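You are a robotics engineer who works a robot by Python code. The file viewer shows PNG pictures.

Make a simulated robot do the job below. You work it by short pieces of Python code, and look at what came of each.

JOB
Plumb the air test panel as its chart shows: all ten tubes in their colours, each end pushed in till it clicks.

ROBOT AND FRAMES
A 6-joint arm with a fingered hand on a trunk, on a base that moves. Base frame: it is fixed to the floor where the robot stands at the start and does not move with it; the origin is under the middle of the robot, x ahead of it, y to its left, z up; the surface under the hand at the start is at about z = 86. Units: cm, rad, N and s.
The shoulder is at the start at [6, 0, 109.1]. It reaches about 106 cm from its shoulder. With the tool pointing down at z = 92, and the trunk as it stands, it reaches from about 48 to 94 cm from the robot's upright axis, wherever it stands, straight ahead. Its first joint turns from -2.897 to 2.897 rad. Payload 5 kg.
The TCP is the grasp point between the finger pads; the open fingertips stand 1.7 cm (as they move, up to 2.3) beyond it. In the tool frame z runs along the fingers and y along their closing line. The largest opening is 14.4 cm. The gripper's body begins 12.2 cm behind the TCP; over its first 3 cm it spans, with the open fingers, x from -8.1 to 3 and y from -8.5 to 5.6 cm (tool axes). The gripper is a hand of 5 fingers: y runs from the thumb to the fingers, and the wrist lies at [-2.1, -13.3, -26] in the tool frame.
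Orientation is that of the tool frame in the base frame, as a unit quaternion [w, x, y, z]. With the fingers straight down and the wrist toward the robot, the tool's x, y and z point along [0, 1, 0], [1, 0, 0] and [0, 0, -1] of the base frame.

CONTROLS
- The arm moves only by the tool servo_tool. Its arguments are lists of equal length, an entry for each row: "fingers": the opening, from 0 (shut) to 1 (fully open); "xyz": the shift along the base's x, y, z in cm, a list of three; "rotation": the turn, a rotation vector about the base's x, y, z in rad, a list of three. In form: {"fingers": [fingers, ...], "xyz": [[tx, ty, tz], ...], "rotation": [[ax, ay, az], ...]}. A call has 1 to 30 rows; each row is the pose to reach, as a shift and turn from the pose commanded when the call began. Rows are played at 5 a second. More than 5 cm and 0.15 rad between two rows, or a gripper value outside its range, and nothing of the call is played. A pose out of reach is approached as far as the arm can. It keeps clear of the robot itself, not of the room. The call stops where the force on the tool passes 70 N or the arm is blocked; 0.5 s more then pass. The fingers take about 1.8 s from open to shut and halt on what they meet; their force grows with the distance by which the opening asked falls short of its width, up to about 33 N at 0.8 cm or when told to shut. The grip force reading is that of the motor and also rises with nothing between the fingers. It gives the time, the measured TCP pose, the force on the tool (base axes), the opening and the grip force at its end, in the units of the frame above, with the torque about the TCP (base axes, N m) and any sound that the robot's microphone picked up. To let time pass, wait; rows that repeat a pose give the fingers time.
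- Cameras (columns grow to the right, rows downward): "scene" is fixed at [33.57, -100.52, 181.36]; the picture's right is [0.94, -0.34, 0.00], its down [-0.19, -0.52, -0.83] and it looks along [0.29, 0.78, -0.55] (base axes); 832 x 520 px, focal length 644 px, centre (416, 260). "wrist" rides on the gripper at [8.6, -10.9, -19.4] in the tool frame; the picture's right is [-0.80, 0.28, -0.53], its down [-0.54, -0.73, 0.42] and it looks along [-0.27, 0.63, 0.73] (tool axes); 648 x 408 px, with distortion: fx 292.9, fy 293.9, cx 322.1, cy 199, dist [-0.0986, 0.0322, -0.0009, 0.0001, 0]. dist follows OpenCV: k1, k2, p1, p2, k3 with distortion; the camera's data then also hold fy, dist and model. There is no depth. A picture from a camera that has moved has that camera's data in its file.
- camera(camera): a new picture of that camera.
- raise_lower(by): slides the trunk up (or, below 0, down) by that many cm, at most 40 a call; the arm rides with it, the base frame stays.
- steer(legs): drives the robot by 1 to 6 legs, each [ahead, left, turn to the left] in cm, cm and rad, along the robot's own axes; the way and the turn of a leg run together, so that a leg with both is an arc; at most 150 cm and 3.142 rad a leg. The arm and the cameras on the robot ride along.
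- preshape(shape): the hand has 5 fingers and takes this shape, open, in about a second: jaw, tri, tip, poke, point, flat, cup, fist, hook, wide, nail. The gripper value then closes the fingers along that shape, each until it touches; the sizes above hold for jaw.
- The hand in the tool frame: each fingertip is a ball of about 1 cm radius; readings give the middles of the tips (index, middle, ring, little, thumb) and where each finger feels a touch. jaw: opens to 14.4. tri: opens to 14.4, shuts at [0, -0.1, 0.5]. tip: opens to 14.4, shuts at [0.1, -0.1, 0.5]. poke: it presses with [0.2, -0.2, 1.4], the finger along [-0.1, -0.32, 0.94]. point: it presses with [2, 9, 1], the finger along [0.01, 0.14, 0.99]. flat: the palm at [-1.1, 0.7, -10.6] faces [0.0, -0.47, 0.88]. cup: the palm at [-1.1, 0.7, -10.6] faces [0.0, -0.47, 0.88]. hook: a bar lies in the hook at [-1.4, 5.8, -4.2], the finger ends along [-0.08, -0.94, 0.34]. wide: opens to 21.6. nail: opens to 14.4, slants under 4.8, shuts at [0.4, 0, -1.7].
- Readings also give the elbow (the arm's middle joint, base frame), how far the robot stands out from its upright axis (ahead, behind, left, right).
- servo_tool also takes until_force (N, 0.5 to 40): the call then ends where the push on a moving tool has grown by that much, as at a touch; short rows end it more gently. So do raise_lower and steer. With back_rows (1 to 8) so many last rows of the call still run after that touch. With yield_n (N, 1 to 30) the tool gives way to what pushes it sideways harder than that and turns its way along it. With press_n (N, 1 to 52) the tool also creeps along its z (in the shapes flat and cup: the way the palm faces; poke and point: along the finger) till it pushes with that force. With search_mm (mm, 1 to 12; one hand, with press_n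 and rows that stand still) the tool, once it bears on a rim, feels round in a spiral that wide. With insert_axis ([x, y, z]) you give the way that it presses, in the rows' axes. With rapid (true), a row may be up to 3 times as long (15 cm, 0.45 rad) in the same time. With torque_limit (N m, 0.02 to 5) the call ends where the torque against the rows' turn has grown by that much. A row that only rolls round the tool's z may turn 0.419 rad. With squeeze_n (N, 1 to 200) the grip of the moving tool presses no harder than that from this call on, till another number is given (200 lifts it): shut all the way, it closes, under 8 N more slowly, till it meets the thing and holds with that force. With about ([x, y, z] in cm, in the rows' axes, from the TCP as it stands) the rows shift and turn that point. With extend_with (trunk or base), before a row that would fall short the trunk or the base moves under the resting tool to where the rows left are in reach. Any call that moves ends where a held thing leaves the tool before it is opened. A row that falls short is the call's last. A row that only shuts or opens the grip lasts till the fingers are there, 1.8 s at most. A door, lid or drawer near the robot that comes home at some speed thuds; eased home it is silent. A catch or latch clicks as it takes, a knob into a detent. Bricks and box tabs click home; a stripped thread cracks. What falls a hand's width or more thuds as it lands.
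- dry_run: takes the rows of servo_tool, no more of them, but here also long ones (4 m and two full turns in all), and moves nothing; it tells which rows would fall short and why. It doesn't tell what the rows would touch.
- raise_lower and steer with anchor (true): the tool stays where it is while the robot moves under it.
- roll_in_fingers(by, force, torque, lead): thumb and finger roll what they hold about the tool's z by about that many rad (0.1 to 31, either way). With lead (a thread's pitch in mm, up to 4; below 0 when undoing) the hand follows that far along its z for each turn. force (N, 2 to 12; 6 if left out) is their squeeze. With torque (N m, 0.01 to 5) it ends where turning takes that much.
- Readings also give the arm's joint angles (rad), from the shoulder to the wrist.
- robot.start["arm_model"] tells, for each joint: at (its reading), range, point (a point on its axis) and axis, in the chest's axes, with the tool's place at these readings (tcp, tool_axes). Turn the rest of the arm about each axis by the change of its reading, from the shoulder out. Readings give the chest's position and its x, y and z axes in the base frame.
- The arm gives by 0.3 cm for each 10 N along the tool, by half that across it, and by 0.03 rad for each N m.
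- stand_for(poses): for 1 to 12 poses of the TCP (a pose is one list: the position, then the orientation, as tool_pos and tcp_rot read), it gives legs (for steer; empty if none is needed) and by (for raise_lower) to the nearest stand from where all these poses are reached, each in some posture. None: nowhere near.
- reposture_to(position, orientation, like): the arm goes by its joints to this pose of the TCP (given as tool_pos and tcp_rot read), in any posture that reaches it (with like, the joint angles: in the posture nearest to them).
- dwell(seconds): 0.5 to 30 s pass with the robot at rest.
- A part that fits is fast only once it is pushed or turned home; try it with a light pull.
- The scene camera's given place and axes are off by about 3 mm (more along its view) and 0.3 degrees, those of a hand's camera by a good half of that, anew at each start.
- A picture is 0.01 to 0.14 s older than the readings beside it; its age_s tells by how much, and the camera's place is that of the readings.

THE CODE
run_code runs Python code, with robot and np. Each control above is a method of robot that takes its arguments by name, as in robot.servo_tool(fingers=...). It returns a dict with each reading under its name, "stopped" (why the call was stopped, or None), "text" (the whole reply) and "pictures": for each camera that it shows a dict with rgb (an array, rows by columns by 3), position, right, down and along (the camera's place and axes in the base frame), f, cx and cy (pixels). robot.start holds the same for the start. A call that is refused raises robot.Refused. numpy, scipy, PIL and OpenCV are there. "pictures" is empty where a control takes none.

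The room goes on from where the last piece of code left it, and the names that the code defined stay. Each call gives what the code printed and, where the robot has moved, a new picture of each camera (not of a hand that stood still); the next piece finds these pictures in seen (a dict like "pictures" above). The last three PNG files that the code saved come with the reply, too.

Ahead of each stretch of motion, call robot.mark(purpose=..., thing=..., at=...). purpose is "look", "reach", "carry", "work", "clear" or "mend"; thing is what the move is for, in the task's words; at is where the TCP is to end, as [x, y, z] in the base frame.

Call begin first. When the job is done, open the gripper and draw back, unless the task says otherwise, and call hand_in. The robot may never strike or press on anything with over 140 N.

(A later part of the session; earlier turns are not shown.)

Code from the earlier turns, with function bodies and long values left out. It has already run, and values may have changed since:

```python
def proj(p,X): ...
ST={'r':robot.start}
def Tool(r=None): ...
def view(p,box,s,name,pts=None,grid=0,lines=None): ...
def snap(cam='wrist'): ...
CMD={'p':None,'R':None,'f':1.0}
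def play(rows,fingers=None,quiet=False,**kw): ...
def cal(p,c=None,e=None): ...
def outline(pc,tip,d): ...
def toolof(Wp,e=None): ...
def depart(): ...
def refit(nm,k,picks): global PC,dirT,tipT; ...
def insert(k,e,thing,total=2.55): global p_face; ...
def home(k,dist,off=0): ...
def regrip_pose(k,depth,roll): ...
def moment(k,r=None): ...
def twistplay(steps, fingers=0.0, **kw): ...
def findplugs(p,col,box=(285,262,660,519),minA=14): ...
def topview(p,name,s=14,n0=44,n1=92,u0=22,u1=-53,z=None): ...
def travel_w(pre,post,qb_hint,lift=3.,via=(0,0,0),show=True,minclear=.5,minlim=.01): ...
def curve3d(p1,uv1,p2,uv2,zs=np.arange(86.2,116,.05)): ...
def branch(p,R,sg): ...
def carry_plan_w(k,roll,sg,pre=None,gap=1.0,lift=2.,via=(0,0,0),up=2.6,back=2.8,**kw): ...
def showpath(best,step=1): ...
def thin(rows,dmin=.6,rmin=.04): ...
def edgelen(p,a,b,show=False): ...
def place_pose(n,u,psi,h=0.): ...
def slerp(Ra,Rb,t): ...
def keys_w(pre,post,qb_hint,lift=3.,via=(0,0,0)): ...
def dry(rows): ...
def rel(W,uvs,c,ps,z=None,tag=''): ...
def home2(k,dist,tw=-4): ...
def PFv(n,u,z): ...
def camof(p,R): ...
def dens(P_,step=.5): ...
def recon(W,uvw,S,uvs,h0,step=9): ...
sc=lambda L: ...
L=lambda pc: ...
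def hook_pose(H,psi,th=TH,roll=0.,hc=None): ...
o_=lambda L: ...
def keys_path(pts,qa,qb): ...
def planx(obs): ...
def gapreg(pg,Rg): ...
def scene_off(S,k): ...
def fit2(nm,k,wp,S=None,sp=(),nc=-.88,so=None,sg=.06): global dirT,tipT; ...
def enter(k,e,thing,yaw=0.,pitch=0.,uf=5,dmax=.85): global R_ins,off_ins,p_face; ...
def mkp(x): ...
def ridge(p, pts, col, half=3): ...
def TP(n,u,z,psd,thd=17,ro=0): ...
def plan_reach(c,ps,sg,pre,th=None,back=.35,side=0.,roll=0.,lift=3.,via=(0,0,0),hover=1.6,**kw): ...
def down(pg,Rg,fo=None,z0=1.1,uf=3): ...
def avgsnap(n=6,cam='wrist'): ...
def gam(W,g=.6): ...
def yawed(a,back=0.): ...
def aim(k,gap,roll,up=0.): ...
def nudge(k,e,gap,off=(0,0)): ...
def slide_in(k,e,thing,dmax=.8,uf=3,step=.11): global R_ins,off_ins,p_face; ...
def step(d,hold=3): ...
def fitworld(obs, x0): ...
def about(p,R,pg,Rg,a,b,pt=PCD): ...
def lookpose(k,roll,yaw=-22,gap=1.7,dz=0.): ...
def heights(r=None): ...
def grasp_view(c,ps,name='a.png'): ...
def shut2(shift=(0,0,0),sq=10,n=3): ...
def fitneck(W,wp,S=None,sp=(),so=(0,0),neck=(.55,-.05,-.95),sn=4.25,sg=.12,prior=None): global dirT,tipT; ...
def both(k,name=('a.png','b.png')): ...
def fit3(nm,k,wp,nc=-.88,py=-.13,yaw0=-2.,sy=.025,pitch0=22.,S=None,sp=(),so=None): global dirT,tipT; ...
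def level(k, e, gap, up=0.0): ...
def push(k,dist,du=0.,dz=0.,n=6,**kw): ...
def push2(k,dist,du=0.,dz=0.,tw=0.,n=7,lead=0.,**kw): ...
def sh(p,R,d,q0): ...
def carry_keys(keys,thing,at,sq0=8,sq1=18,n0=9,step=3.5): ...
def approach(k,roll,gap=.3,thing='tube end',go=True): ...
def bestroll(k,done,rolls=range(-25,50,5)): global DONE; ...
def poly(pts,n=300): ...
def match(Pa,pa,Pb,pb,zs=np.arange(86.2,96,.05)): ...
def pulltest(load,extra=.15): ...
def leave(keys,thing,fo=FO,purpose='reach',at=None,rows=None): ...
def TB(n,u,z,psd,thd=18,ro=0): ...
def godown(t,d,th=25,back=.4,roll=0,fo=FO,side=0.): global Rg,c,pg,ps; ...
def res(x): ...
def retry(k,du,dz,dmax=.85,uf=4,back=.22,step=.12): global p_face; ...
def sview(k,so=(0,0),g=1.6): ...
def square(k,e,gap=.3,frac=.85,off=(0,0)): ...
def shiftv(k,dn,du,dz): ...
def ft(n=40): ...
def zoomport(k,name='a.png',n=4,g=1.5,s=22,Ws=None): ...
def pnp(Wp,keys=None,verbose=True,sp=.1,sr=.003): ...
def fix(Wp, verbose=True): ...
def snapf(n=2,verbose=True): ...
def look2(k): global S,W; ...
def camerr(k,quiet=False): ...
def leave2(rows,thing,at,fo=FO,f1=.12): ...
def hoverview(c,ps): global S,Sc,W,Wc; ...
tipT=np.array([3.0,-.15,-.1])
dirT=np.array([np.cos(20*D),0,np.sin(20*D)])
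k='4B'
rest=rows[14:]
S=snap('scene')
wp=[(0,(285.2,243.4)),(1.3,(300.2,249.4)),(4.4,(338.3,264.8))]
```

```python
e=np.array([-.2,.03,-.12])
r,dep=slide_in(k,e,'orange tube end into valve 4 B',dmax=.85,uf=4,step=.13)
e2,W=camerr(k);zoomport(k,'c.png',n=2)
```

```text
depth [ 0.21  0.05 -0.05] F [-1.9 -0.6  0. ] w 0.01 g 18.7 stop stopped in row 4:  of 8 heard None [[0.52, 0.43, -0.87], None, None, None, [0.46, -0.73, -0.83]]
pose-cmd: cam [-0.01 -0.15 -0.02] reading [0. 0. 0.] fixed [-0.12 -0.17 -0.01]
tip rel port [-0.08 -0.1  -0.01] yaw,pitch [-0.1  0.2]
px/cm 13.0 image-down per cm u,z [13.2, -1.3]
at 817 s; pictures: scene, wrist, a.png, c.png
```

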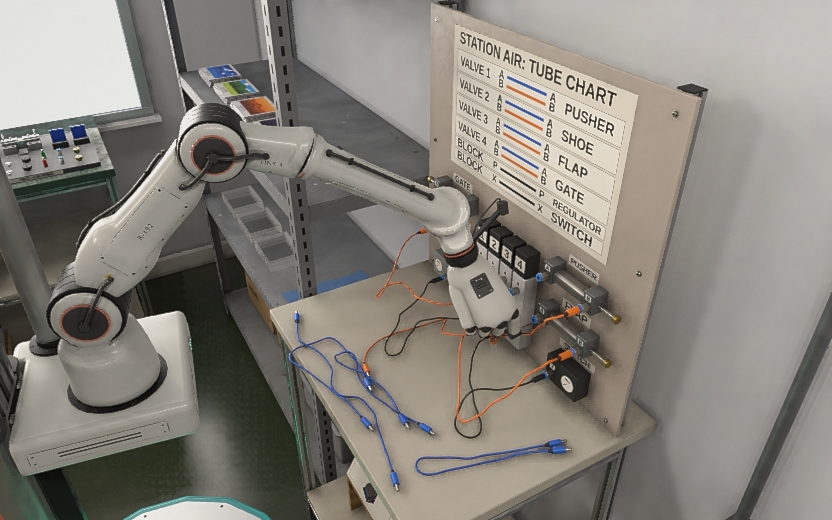

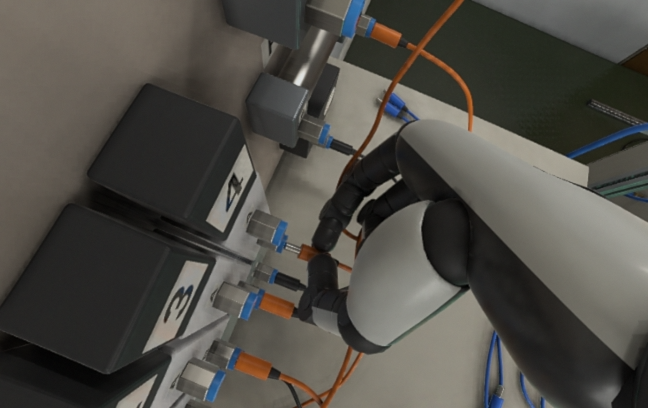

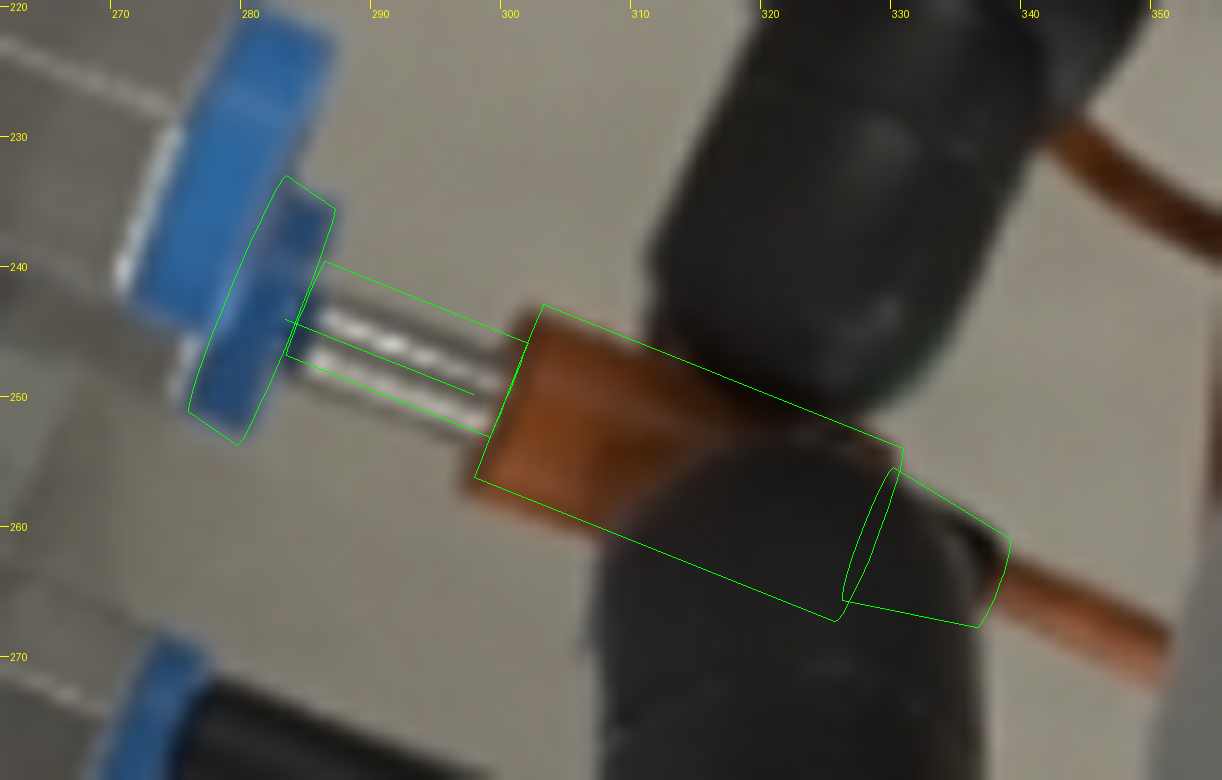

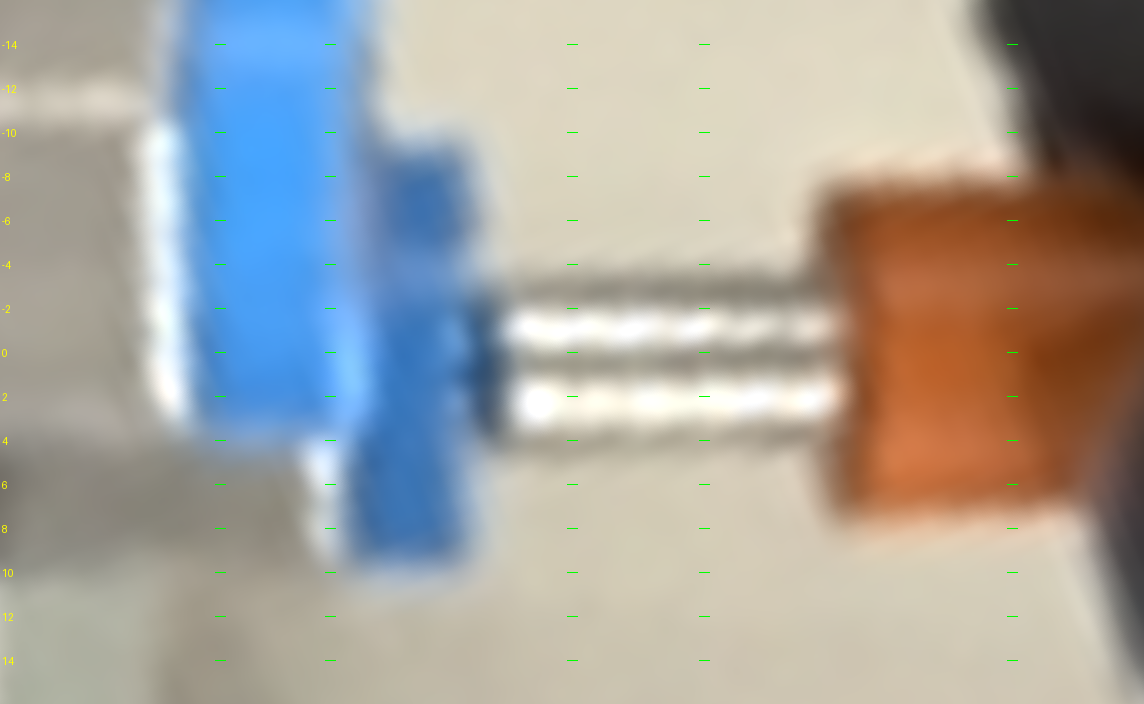

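```python
Ss=[snap('scene') for i in range(4)];S=dict(Ss[0]);S['rgb']=np.clip(np.mean([s['rgb'] for s in Ss],0)*1.3,0,255).astype(np.uint8)
T=toolof(W);t=T[0]+T[1]@tipT;d=T[1]@dirT
view(S,(440,290,540,360),13,'b.png',None,10,outline(cal(S),t,d)+[proj(cal(S),[t-4.4*d,t-12*d])])
zoomport(k,'c.png',n=8,g=1.8)
Ws=[snap() for i in range(6)];W2=dict(Ws[0]);W2['rgb']=np.clip(np.mean([s['rgb'] for s in Ws],0)*1.8,0,255).astype(np.uint8);view(W2,(270,200,400,400),6,'a.png',None,10)
```

```text
px/cm 13.0 image-down per cm u,z [13.2, -1.3]
at 817 s; pictures: b.png, c.png, a.png
```

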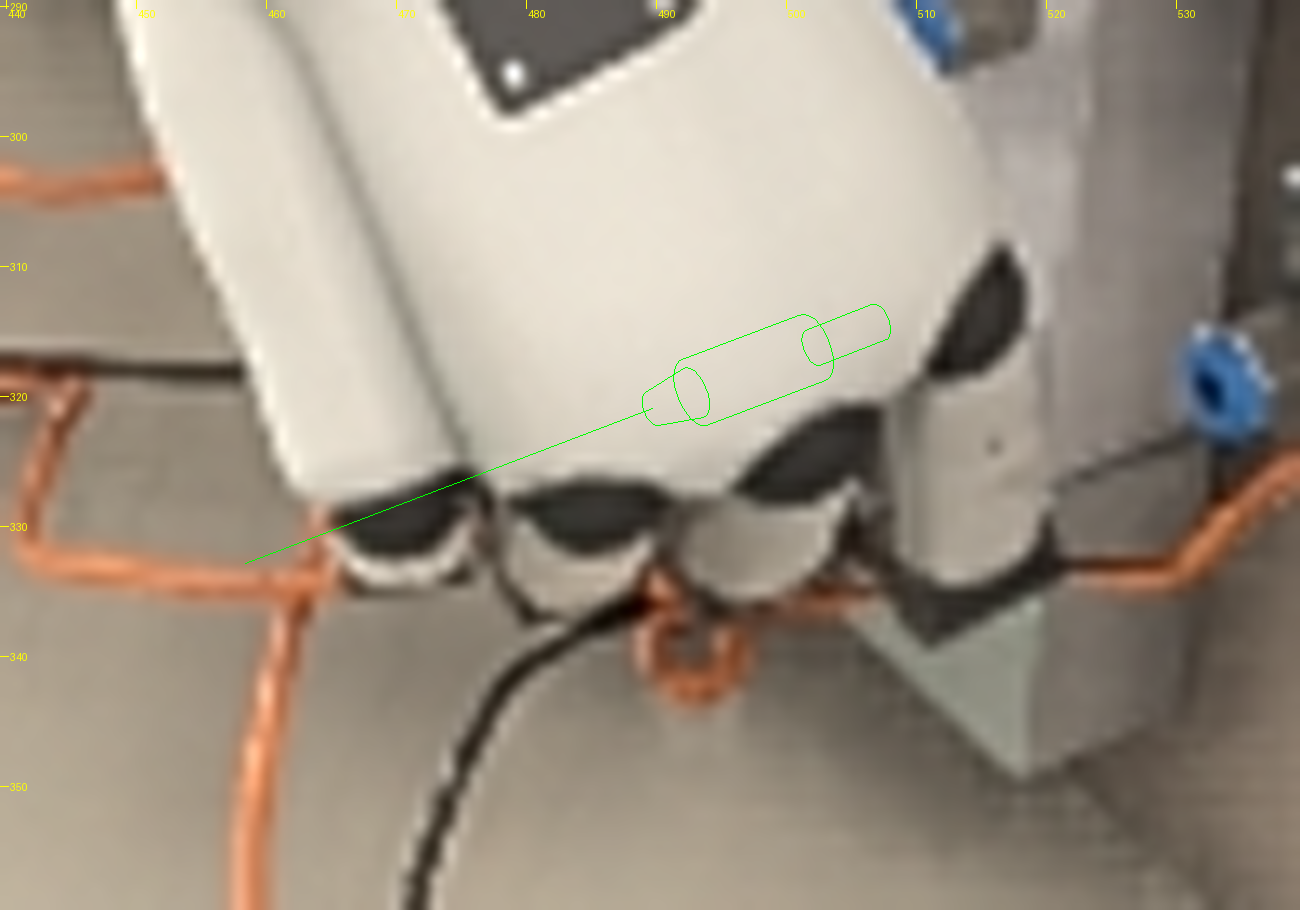

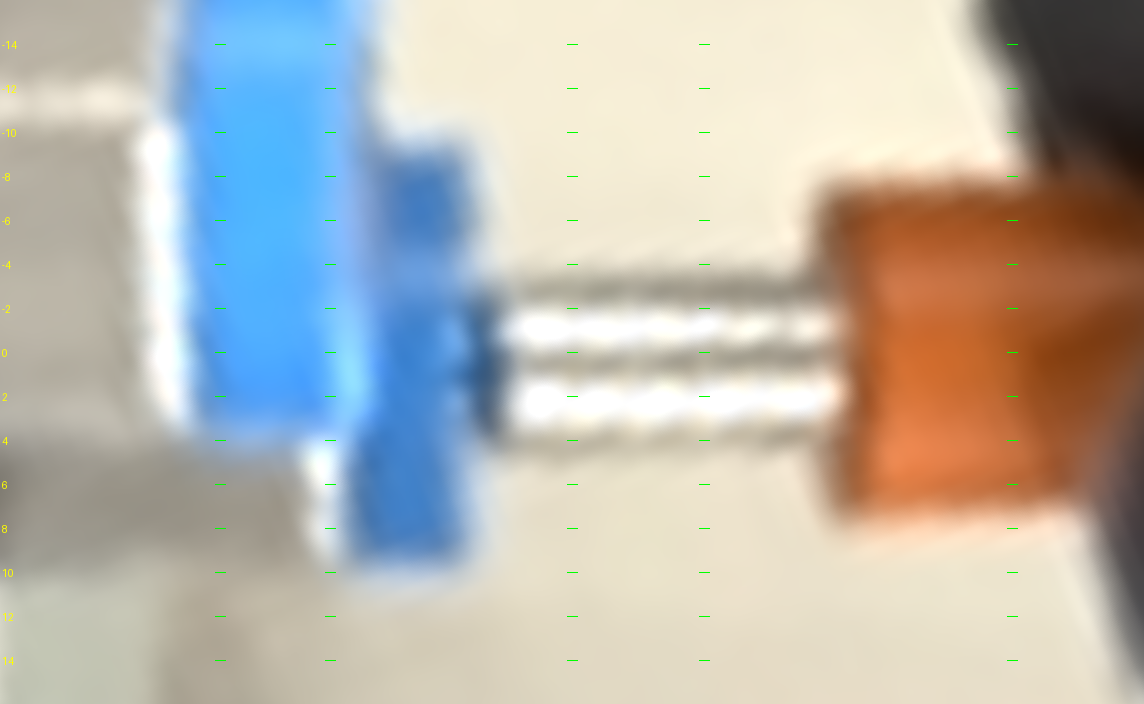

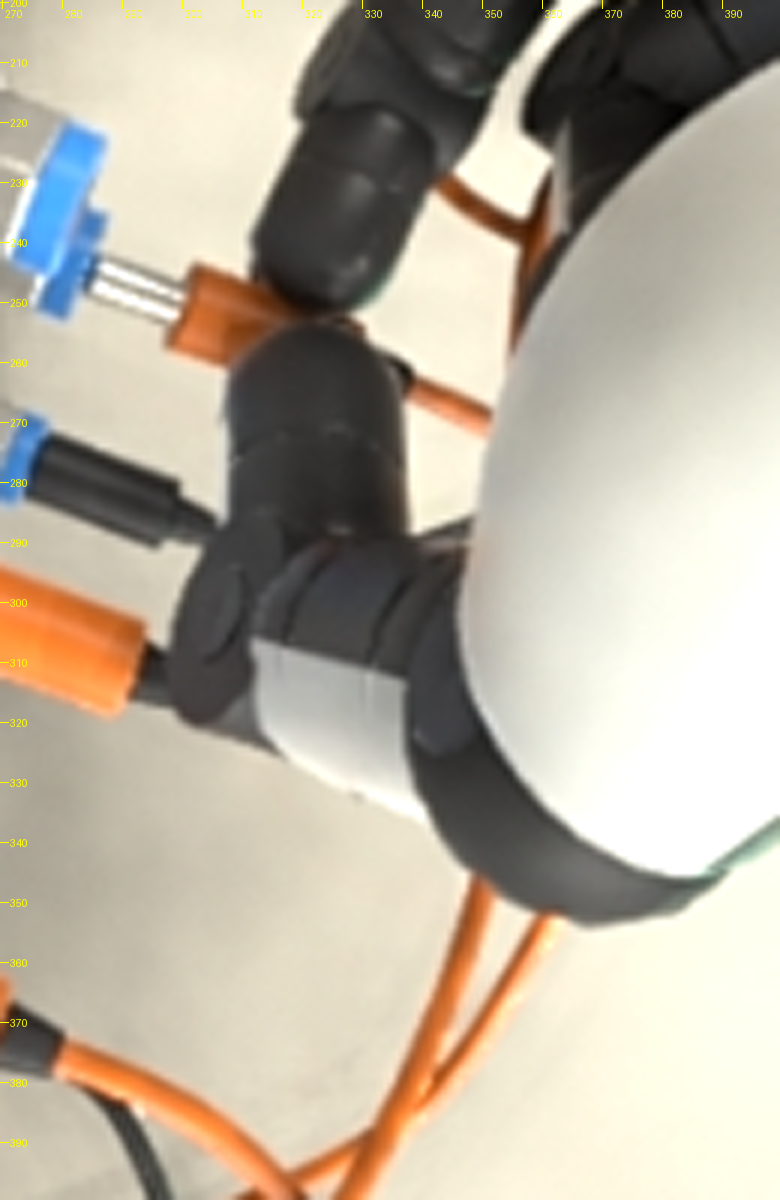

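```python
CMD['p']=None
robot.mark(purpose='work',thing='orange tube end into valve 4 B',at=Tool()[0].tolist())
e2,W=shiftv(k,-.3,.02,.2)
zoomport(k,'c.png',n=2)
```

```text
moved [-0.53 -0.2   0.2 ] w 0.01 None
pose-cmd: cam [-0.15 -0.07  0.06] reading [-0.23 -0.22  0.  ] fixed [-0.09 -0.17  0.01]
tip rel port [-0.35 -0.08  0.21] yaw,pitch [0.  0.2]
px/cm 12.8 image-down per cm u,z [13.0, -1.3]
at 817 s; pictures: scene, wrist, a.png, c.png
```

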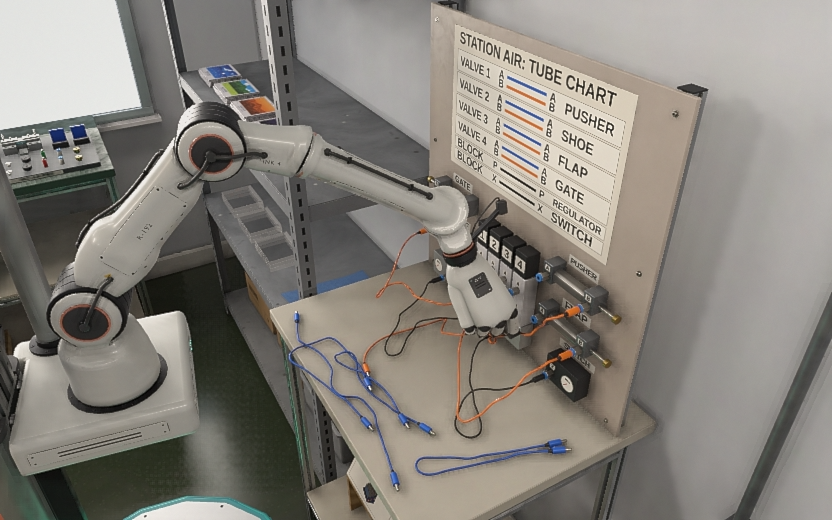

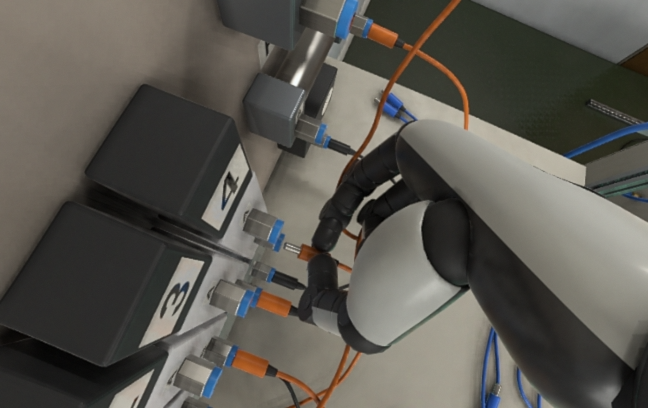

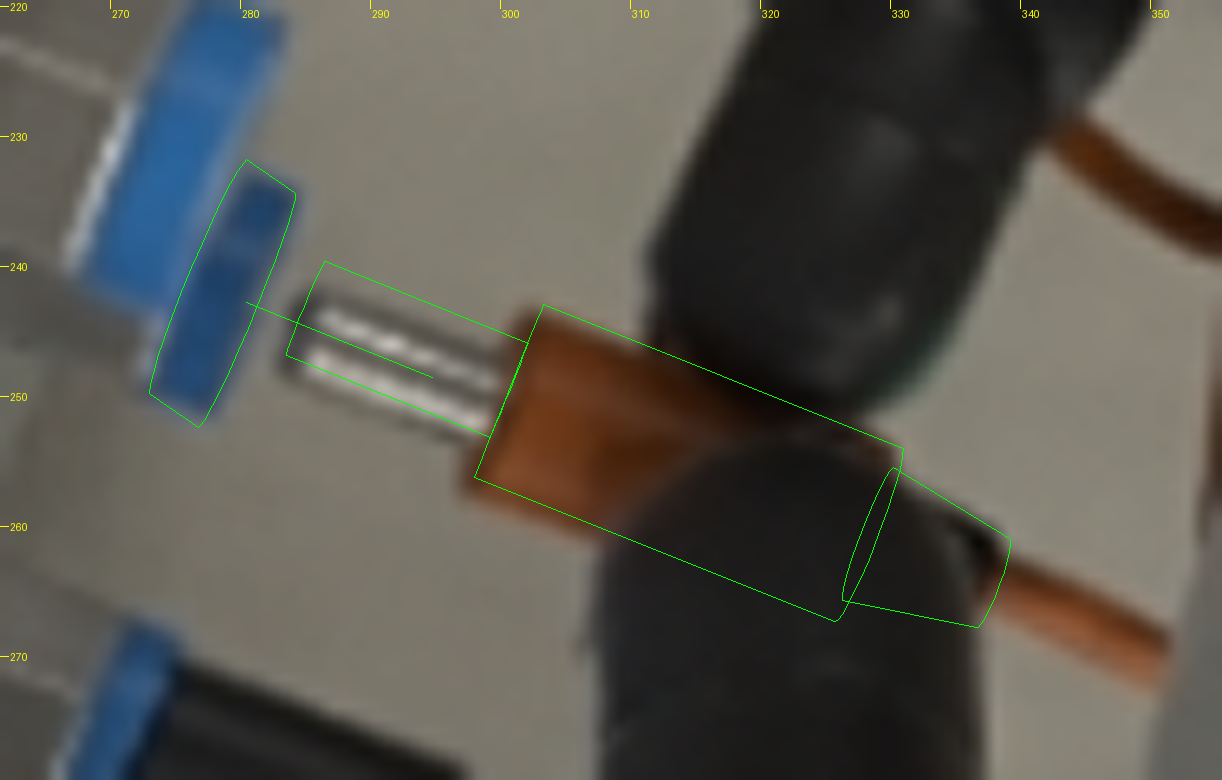

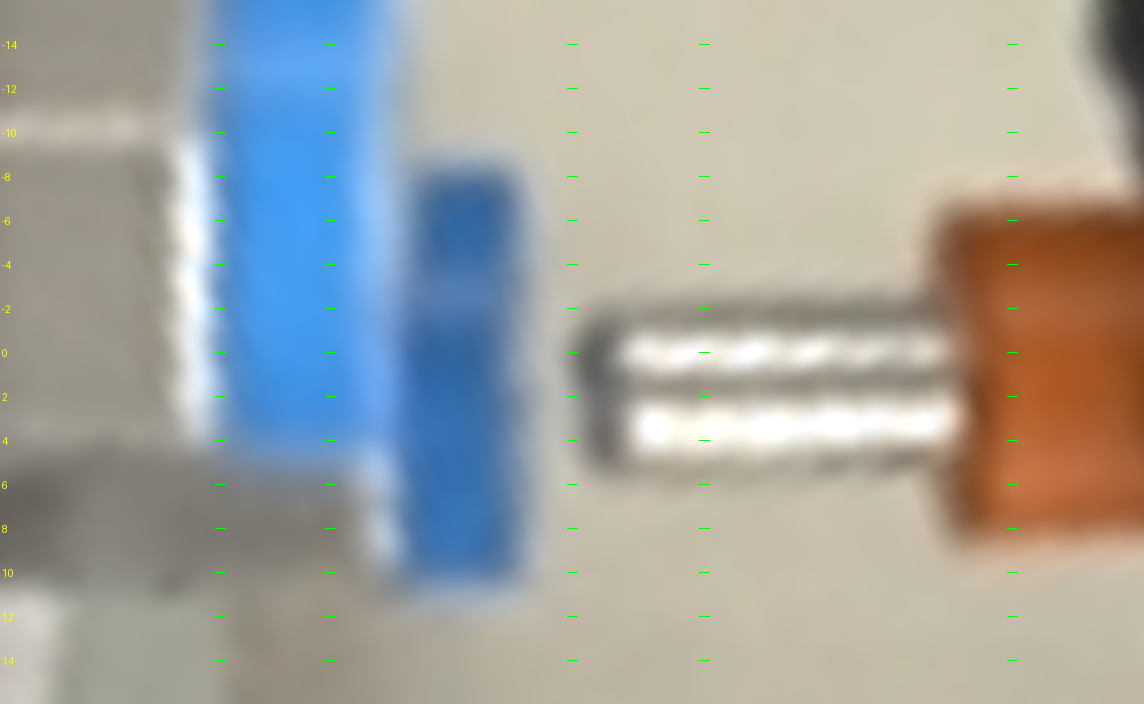

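```python
e=np.array([-.24,.05,0.])
r,dep=slide_in(k,e,'orange tube end into valve 4 B',dmax=.85,uf=4,step=.13)
e2,W=camerr(k);zoomport(k,'c.png',n=2)
```

```text
depth [ 0.21  0.18 -0.01] F [-1.8 -0.1  0.1] w 0.01 g 18.0 stop stopped in row 5:  of 8 heard None [[0.46, 0.31, -0.75], None, None, None, [0.41, -0.74, -0.91]]
pose-cmd: cam [ 0.02 -0.03  0.02] reading [0. 0. 0.] fixed [-0.03 -0.09 -0.02]
tip rel port [-0.08 -0.09  0.17] yaw,pitch [-0.   0.2]
px/cm 12.9 image-down per cm u,z [13.1, -1.3]
at 819 s; pictures: scene, wrist, a.png, c.png
```

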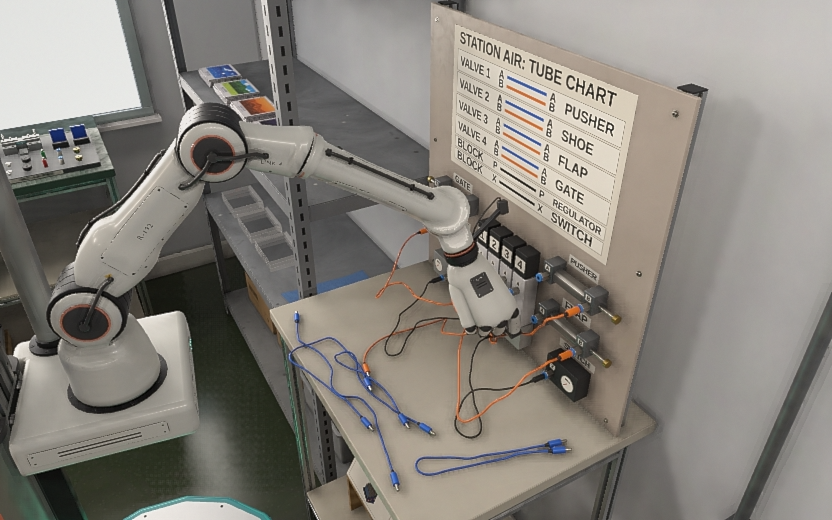

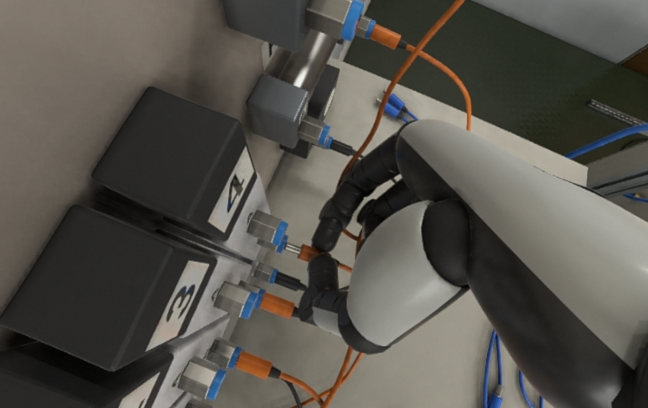

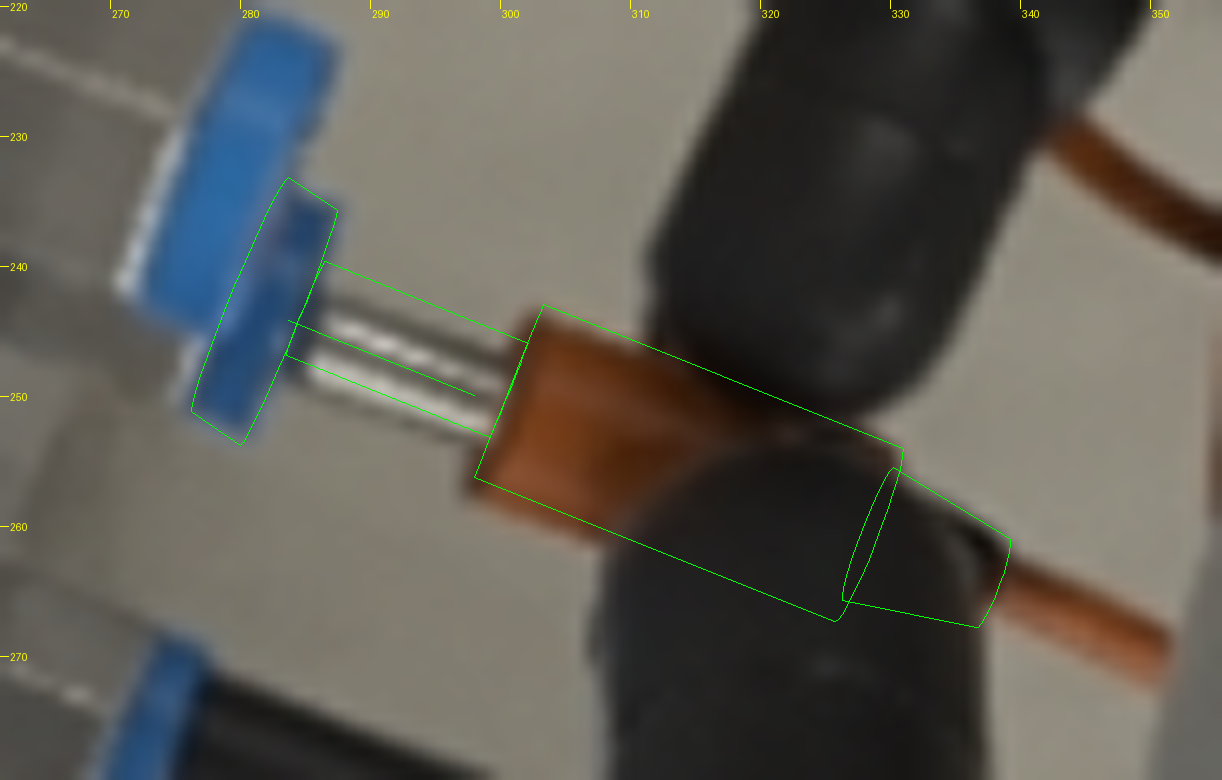

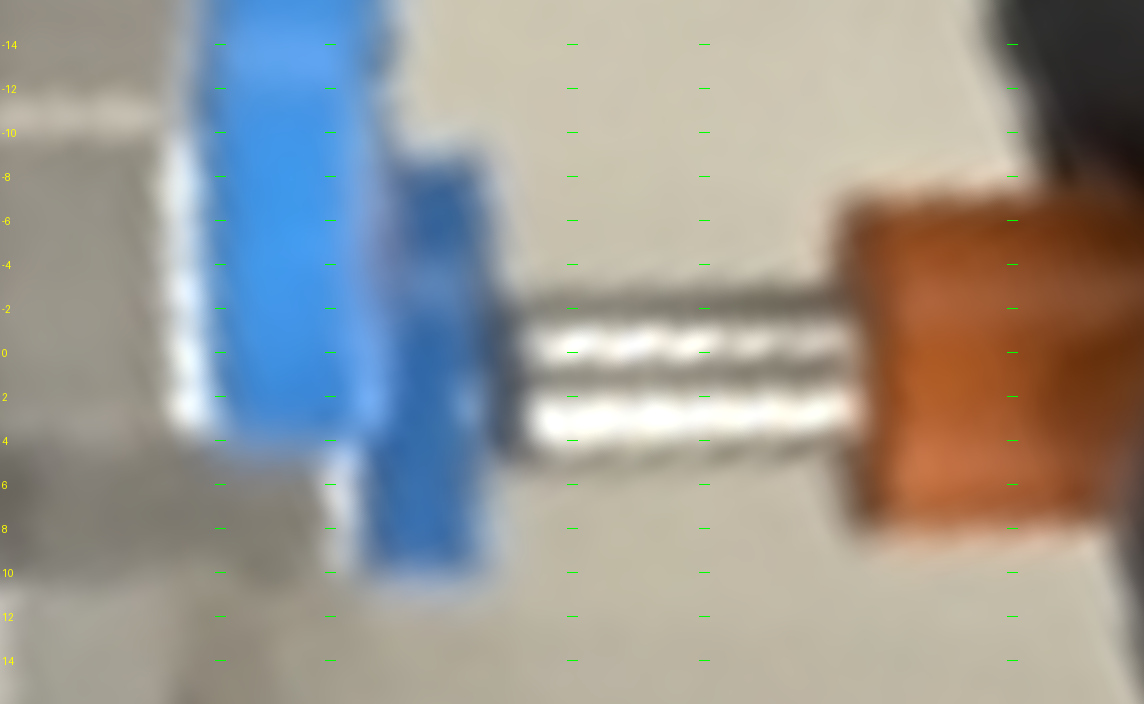

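```python
CMD['p']=None
e2,W=shiftv(k,-.3,-.08,-.31)
zoomport(k,'c.png',n=2)
```

```text
moved [-0.18 -0.18 -0.21] w 0.01 None
pose-cmd: cam [-0.    0.01  0.19] reading [ 0.12 -0.1   0.1 ] fixed [-0.   -0.09  0.1 ]
tip rel port [-0.35 -0.17 -0.02] yaw,pitch [-0.   0.2]
px/cm 12.9 image-down per cm u,z [13.2, -1.3]
at 820 s; pictures: scene, wrist, a.png, c.png
```

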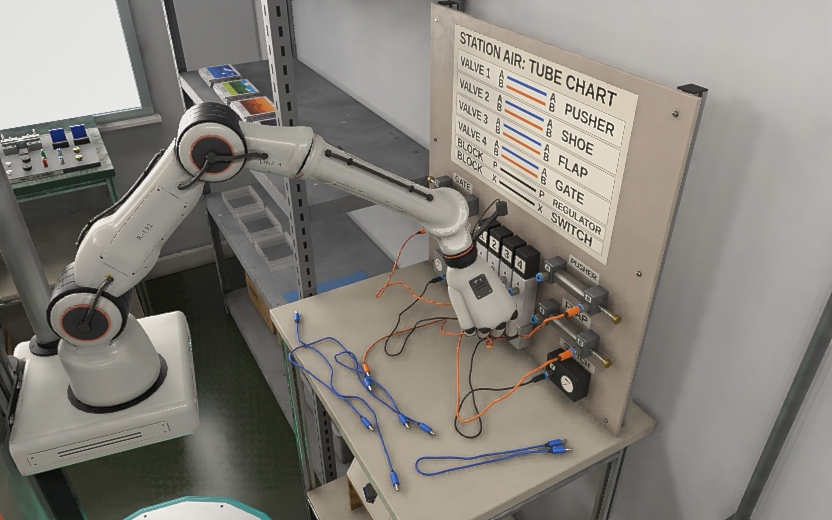

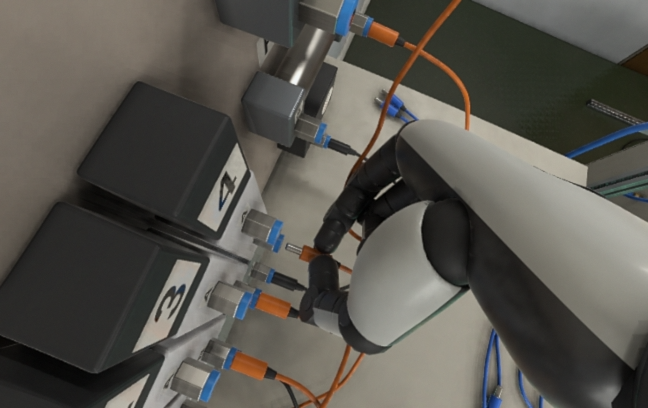

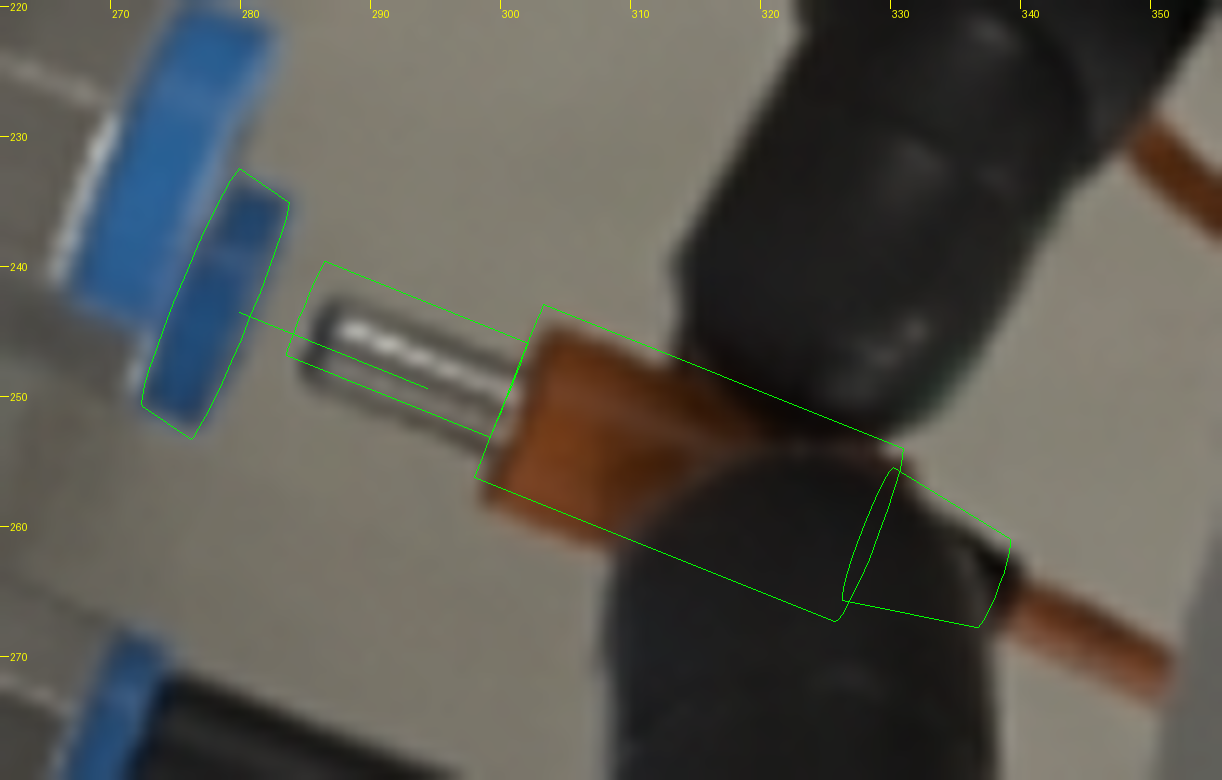

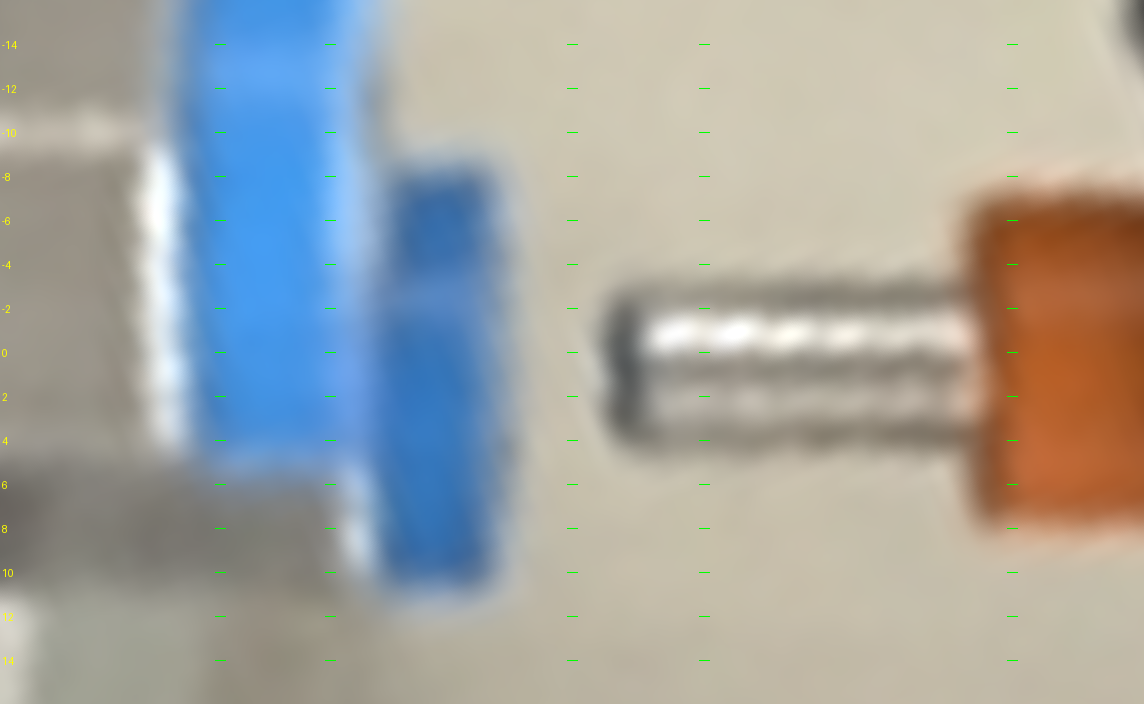

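```python
r=ST['r'];print(r['fingertips'],r['touch'],r['grip_force'],r['ft_force'])
for i in range(3):
    e2,W=camerr(k)
```

```text
[[0.57, 0.99, -1.45], [-1.2, -0.33, -8.3], [-3.67, -0.58, -9.39], [-5.3, -0.83, -9.95], [0.23, -1.36, -1.63]] [[0.22, 0.38, -0.8], None, None, None, [0.01, -0.59, -0.81]] 15.3 [-1.0, -0.7, 0.6]
pose-cmd: cam [-0.    0.01  0.19] reading [ 0.12 -0.1   0.1 ] fixed [-0.   -0.09  0.1 ]
tip rel port [-0.35 -0.17 -0.02] yaw,pitch [-0.   0.2]
pose-cmd: cam [-0.    0.01  0.19] reading [ 0.12 -0.1   0.1 ] fixed [-0.   -0.09  0.1 ]
tip rel port [-0.35 -0.17 -0.02] yaw,pitch [-0.   0.2]
pose-cmd: cam [-0.    0.01  0.19] reading [ 0.12 -0.1   0.1 ] fixed [-0.  -0.1  0.1]
tip rel port [-0.35 -0.18 -0.02] yaw,pitch [-0.   0.2]
at 820 s; pictures: a.png
```

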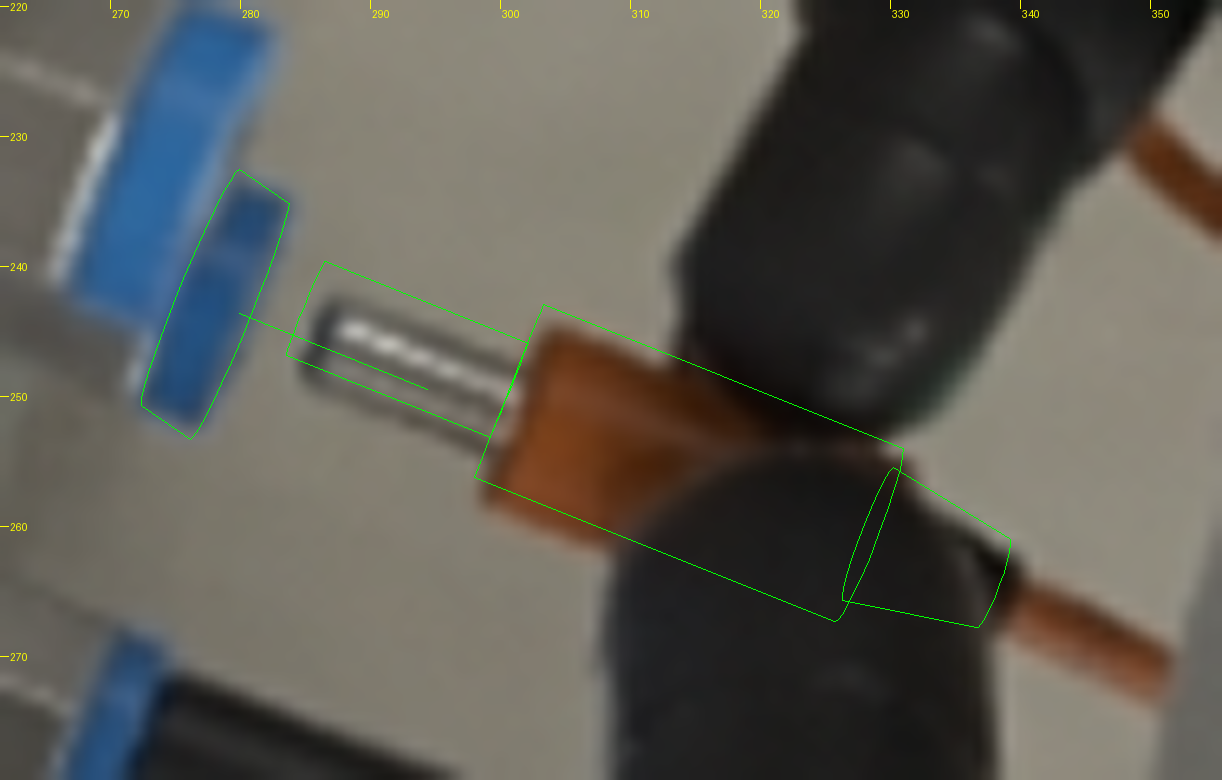

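```python
e=np.array([-.4,-.03,0.])
r,dep=slide_in(k,e,'orange tube end into valve 4 B',dmax=.85,uf=4,step=.13)
e2,W=camerr(k);zoomport(k,'c.png',n=2)
```

```text
depth [0.2  0.12 0.02] F [-1.1 -0.6  1.2] w 0.01 g 18.4 stop stopped in row 8:  of 9 heard None [[0.02, 0.41, -0.78], None, None, None, [0.03, -0.73, -0.79]]
pose-cmd: cam [ 0.07 -0.02 -0.07] reading [0. 0. 0.] fixed [ 0.05 -0.1  -0.09]
tip rel port [ 0.42 -0.13 -0.09] yaw,pitch [-0.   0.2]
px/cm 13.0 image-down per cm u,z [13.2, -1.3]
at 822 s; pictures: scene, wrist, a.png, c.png
```

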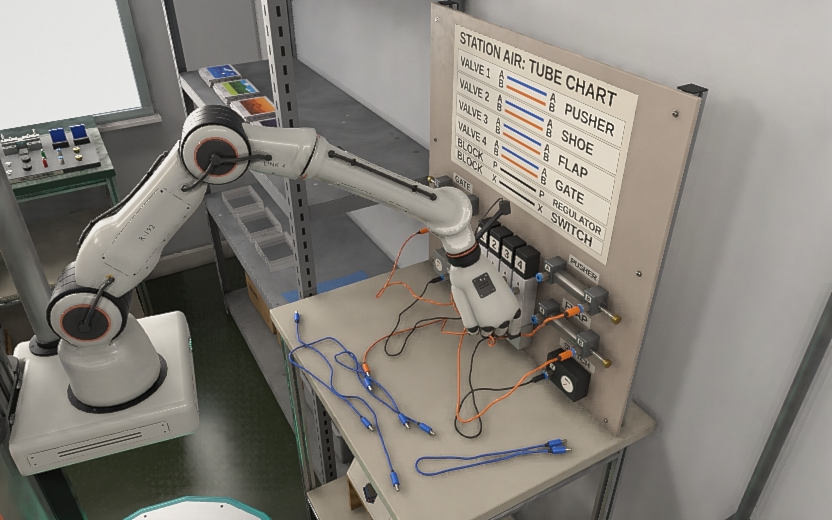

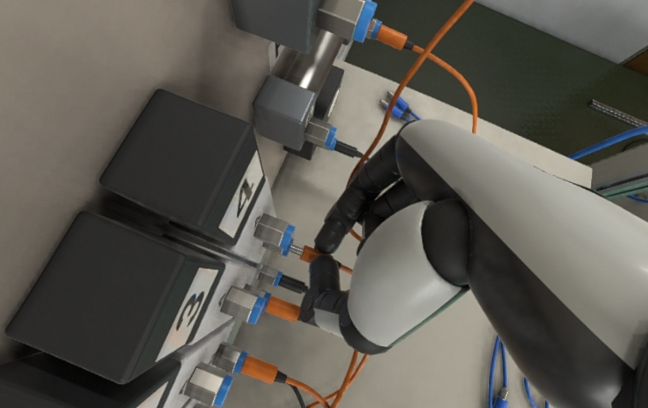

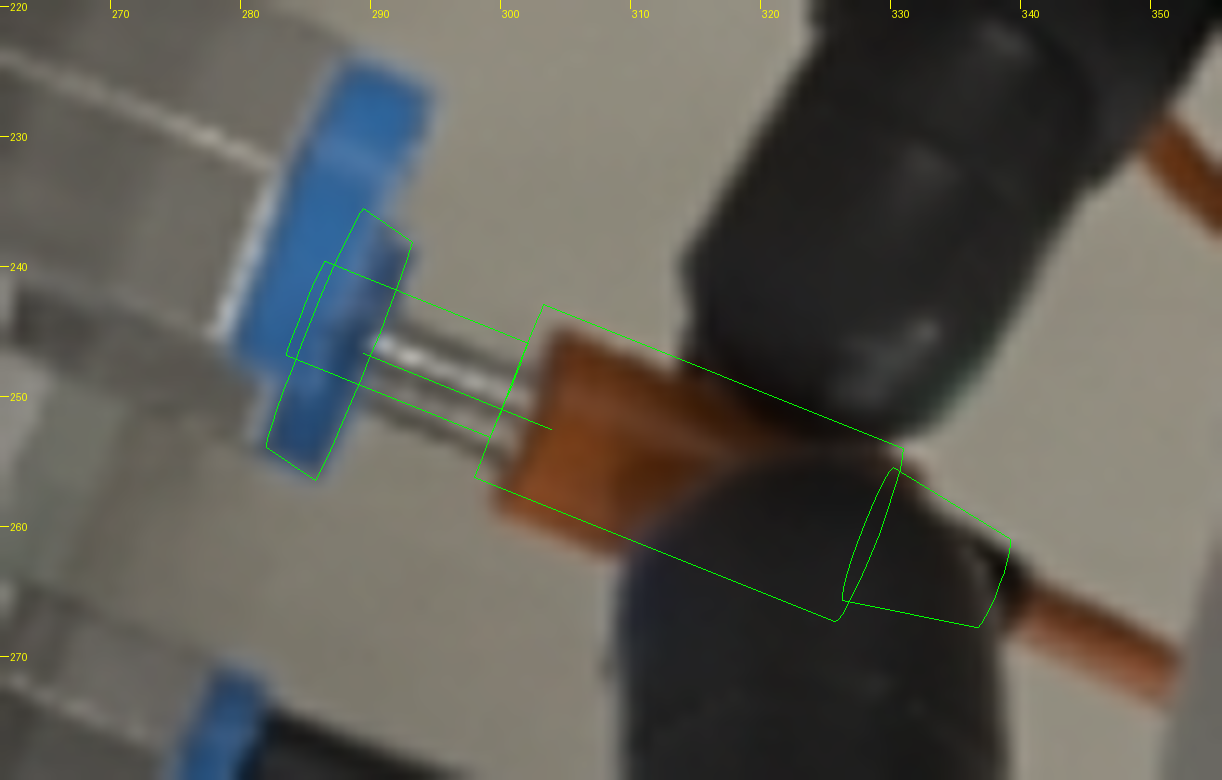

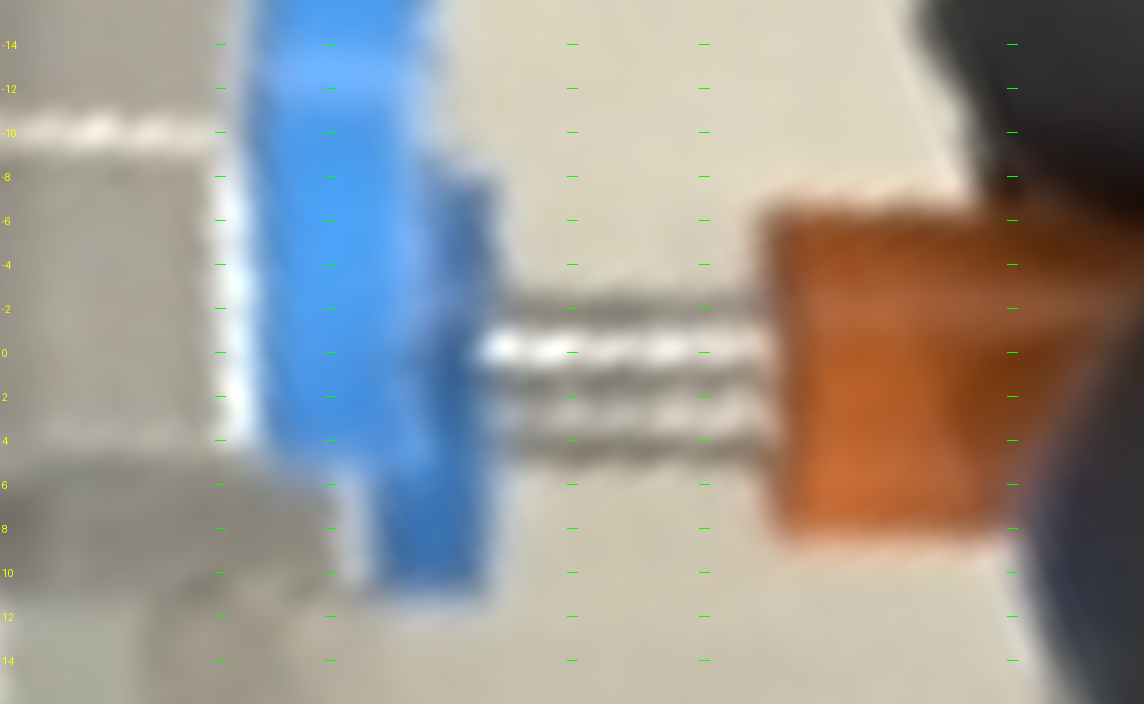

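```python
r,F=push(k,1.0,0.,0.03)
e2,W=camerr(k);zoomport(k,'c.png',n=2)
```

```text
t=823.5 pos=[85.6, -8.14, 97.43] F=[-7.0, -1.3, 1.7] T=[-0.05, -0.06, -0.06] w=0.01 g=18.2 q=[0.103, 0.679, 0.0, 1.401, -0.513, 0.857, 1.431] stop=None | touch: [[0.91, 0.38, -0.53], -, -, -, [0.39, -0.74, -0.6]] | joints allow a turn about the tool's z of: [0.873, -0.524]
hand depth [ 0.97  0.02 -0.05] F [-7.1 -0.1  1.7] HEARD None
pose-cmd: cam [ 0.13  0.   -0.02] reading [0. 0. 0.] fixed [ 0.03 -0.13  0.02]
tip rel port [ 1.17 -0.27 -0.05] yaw,pitch [-0.1  0.1]
px/cm 13.0 image-down per cm u,z [13.3, -1.3]
at 824 s; pictures: scene, wrist, a.png, c.png
```

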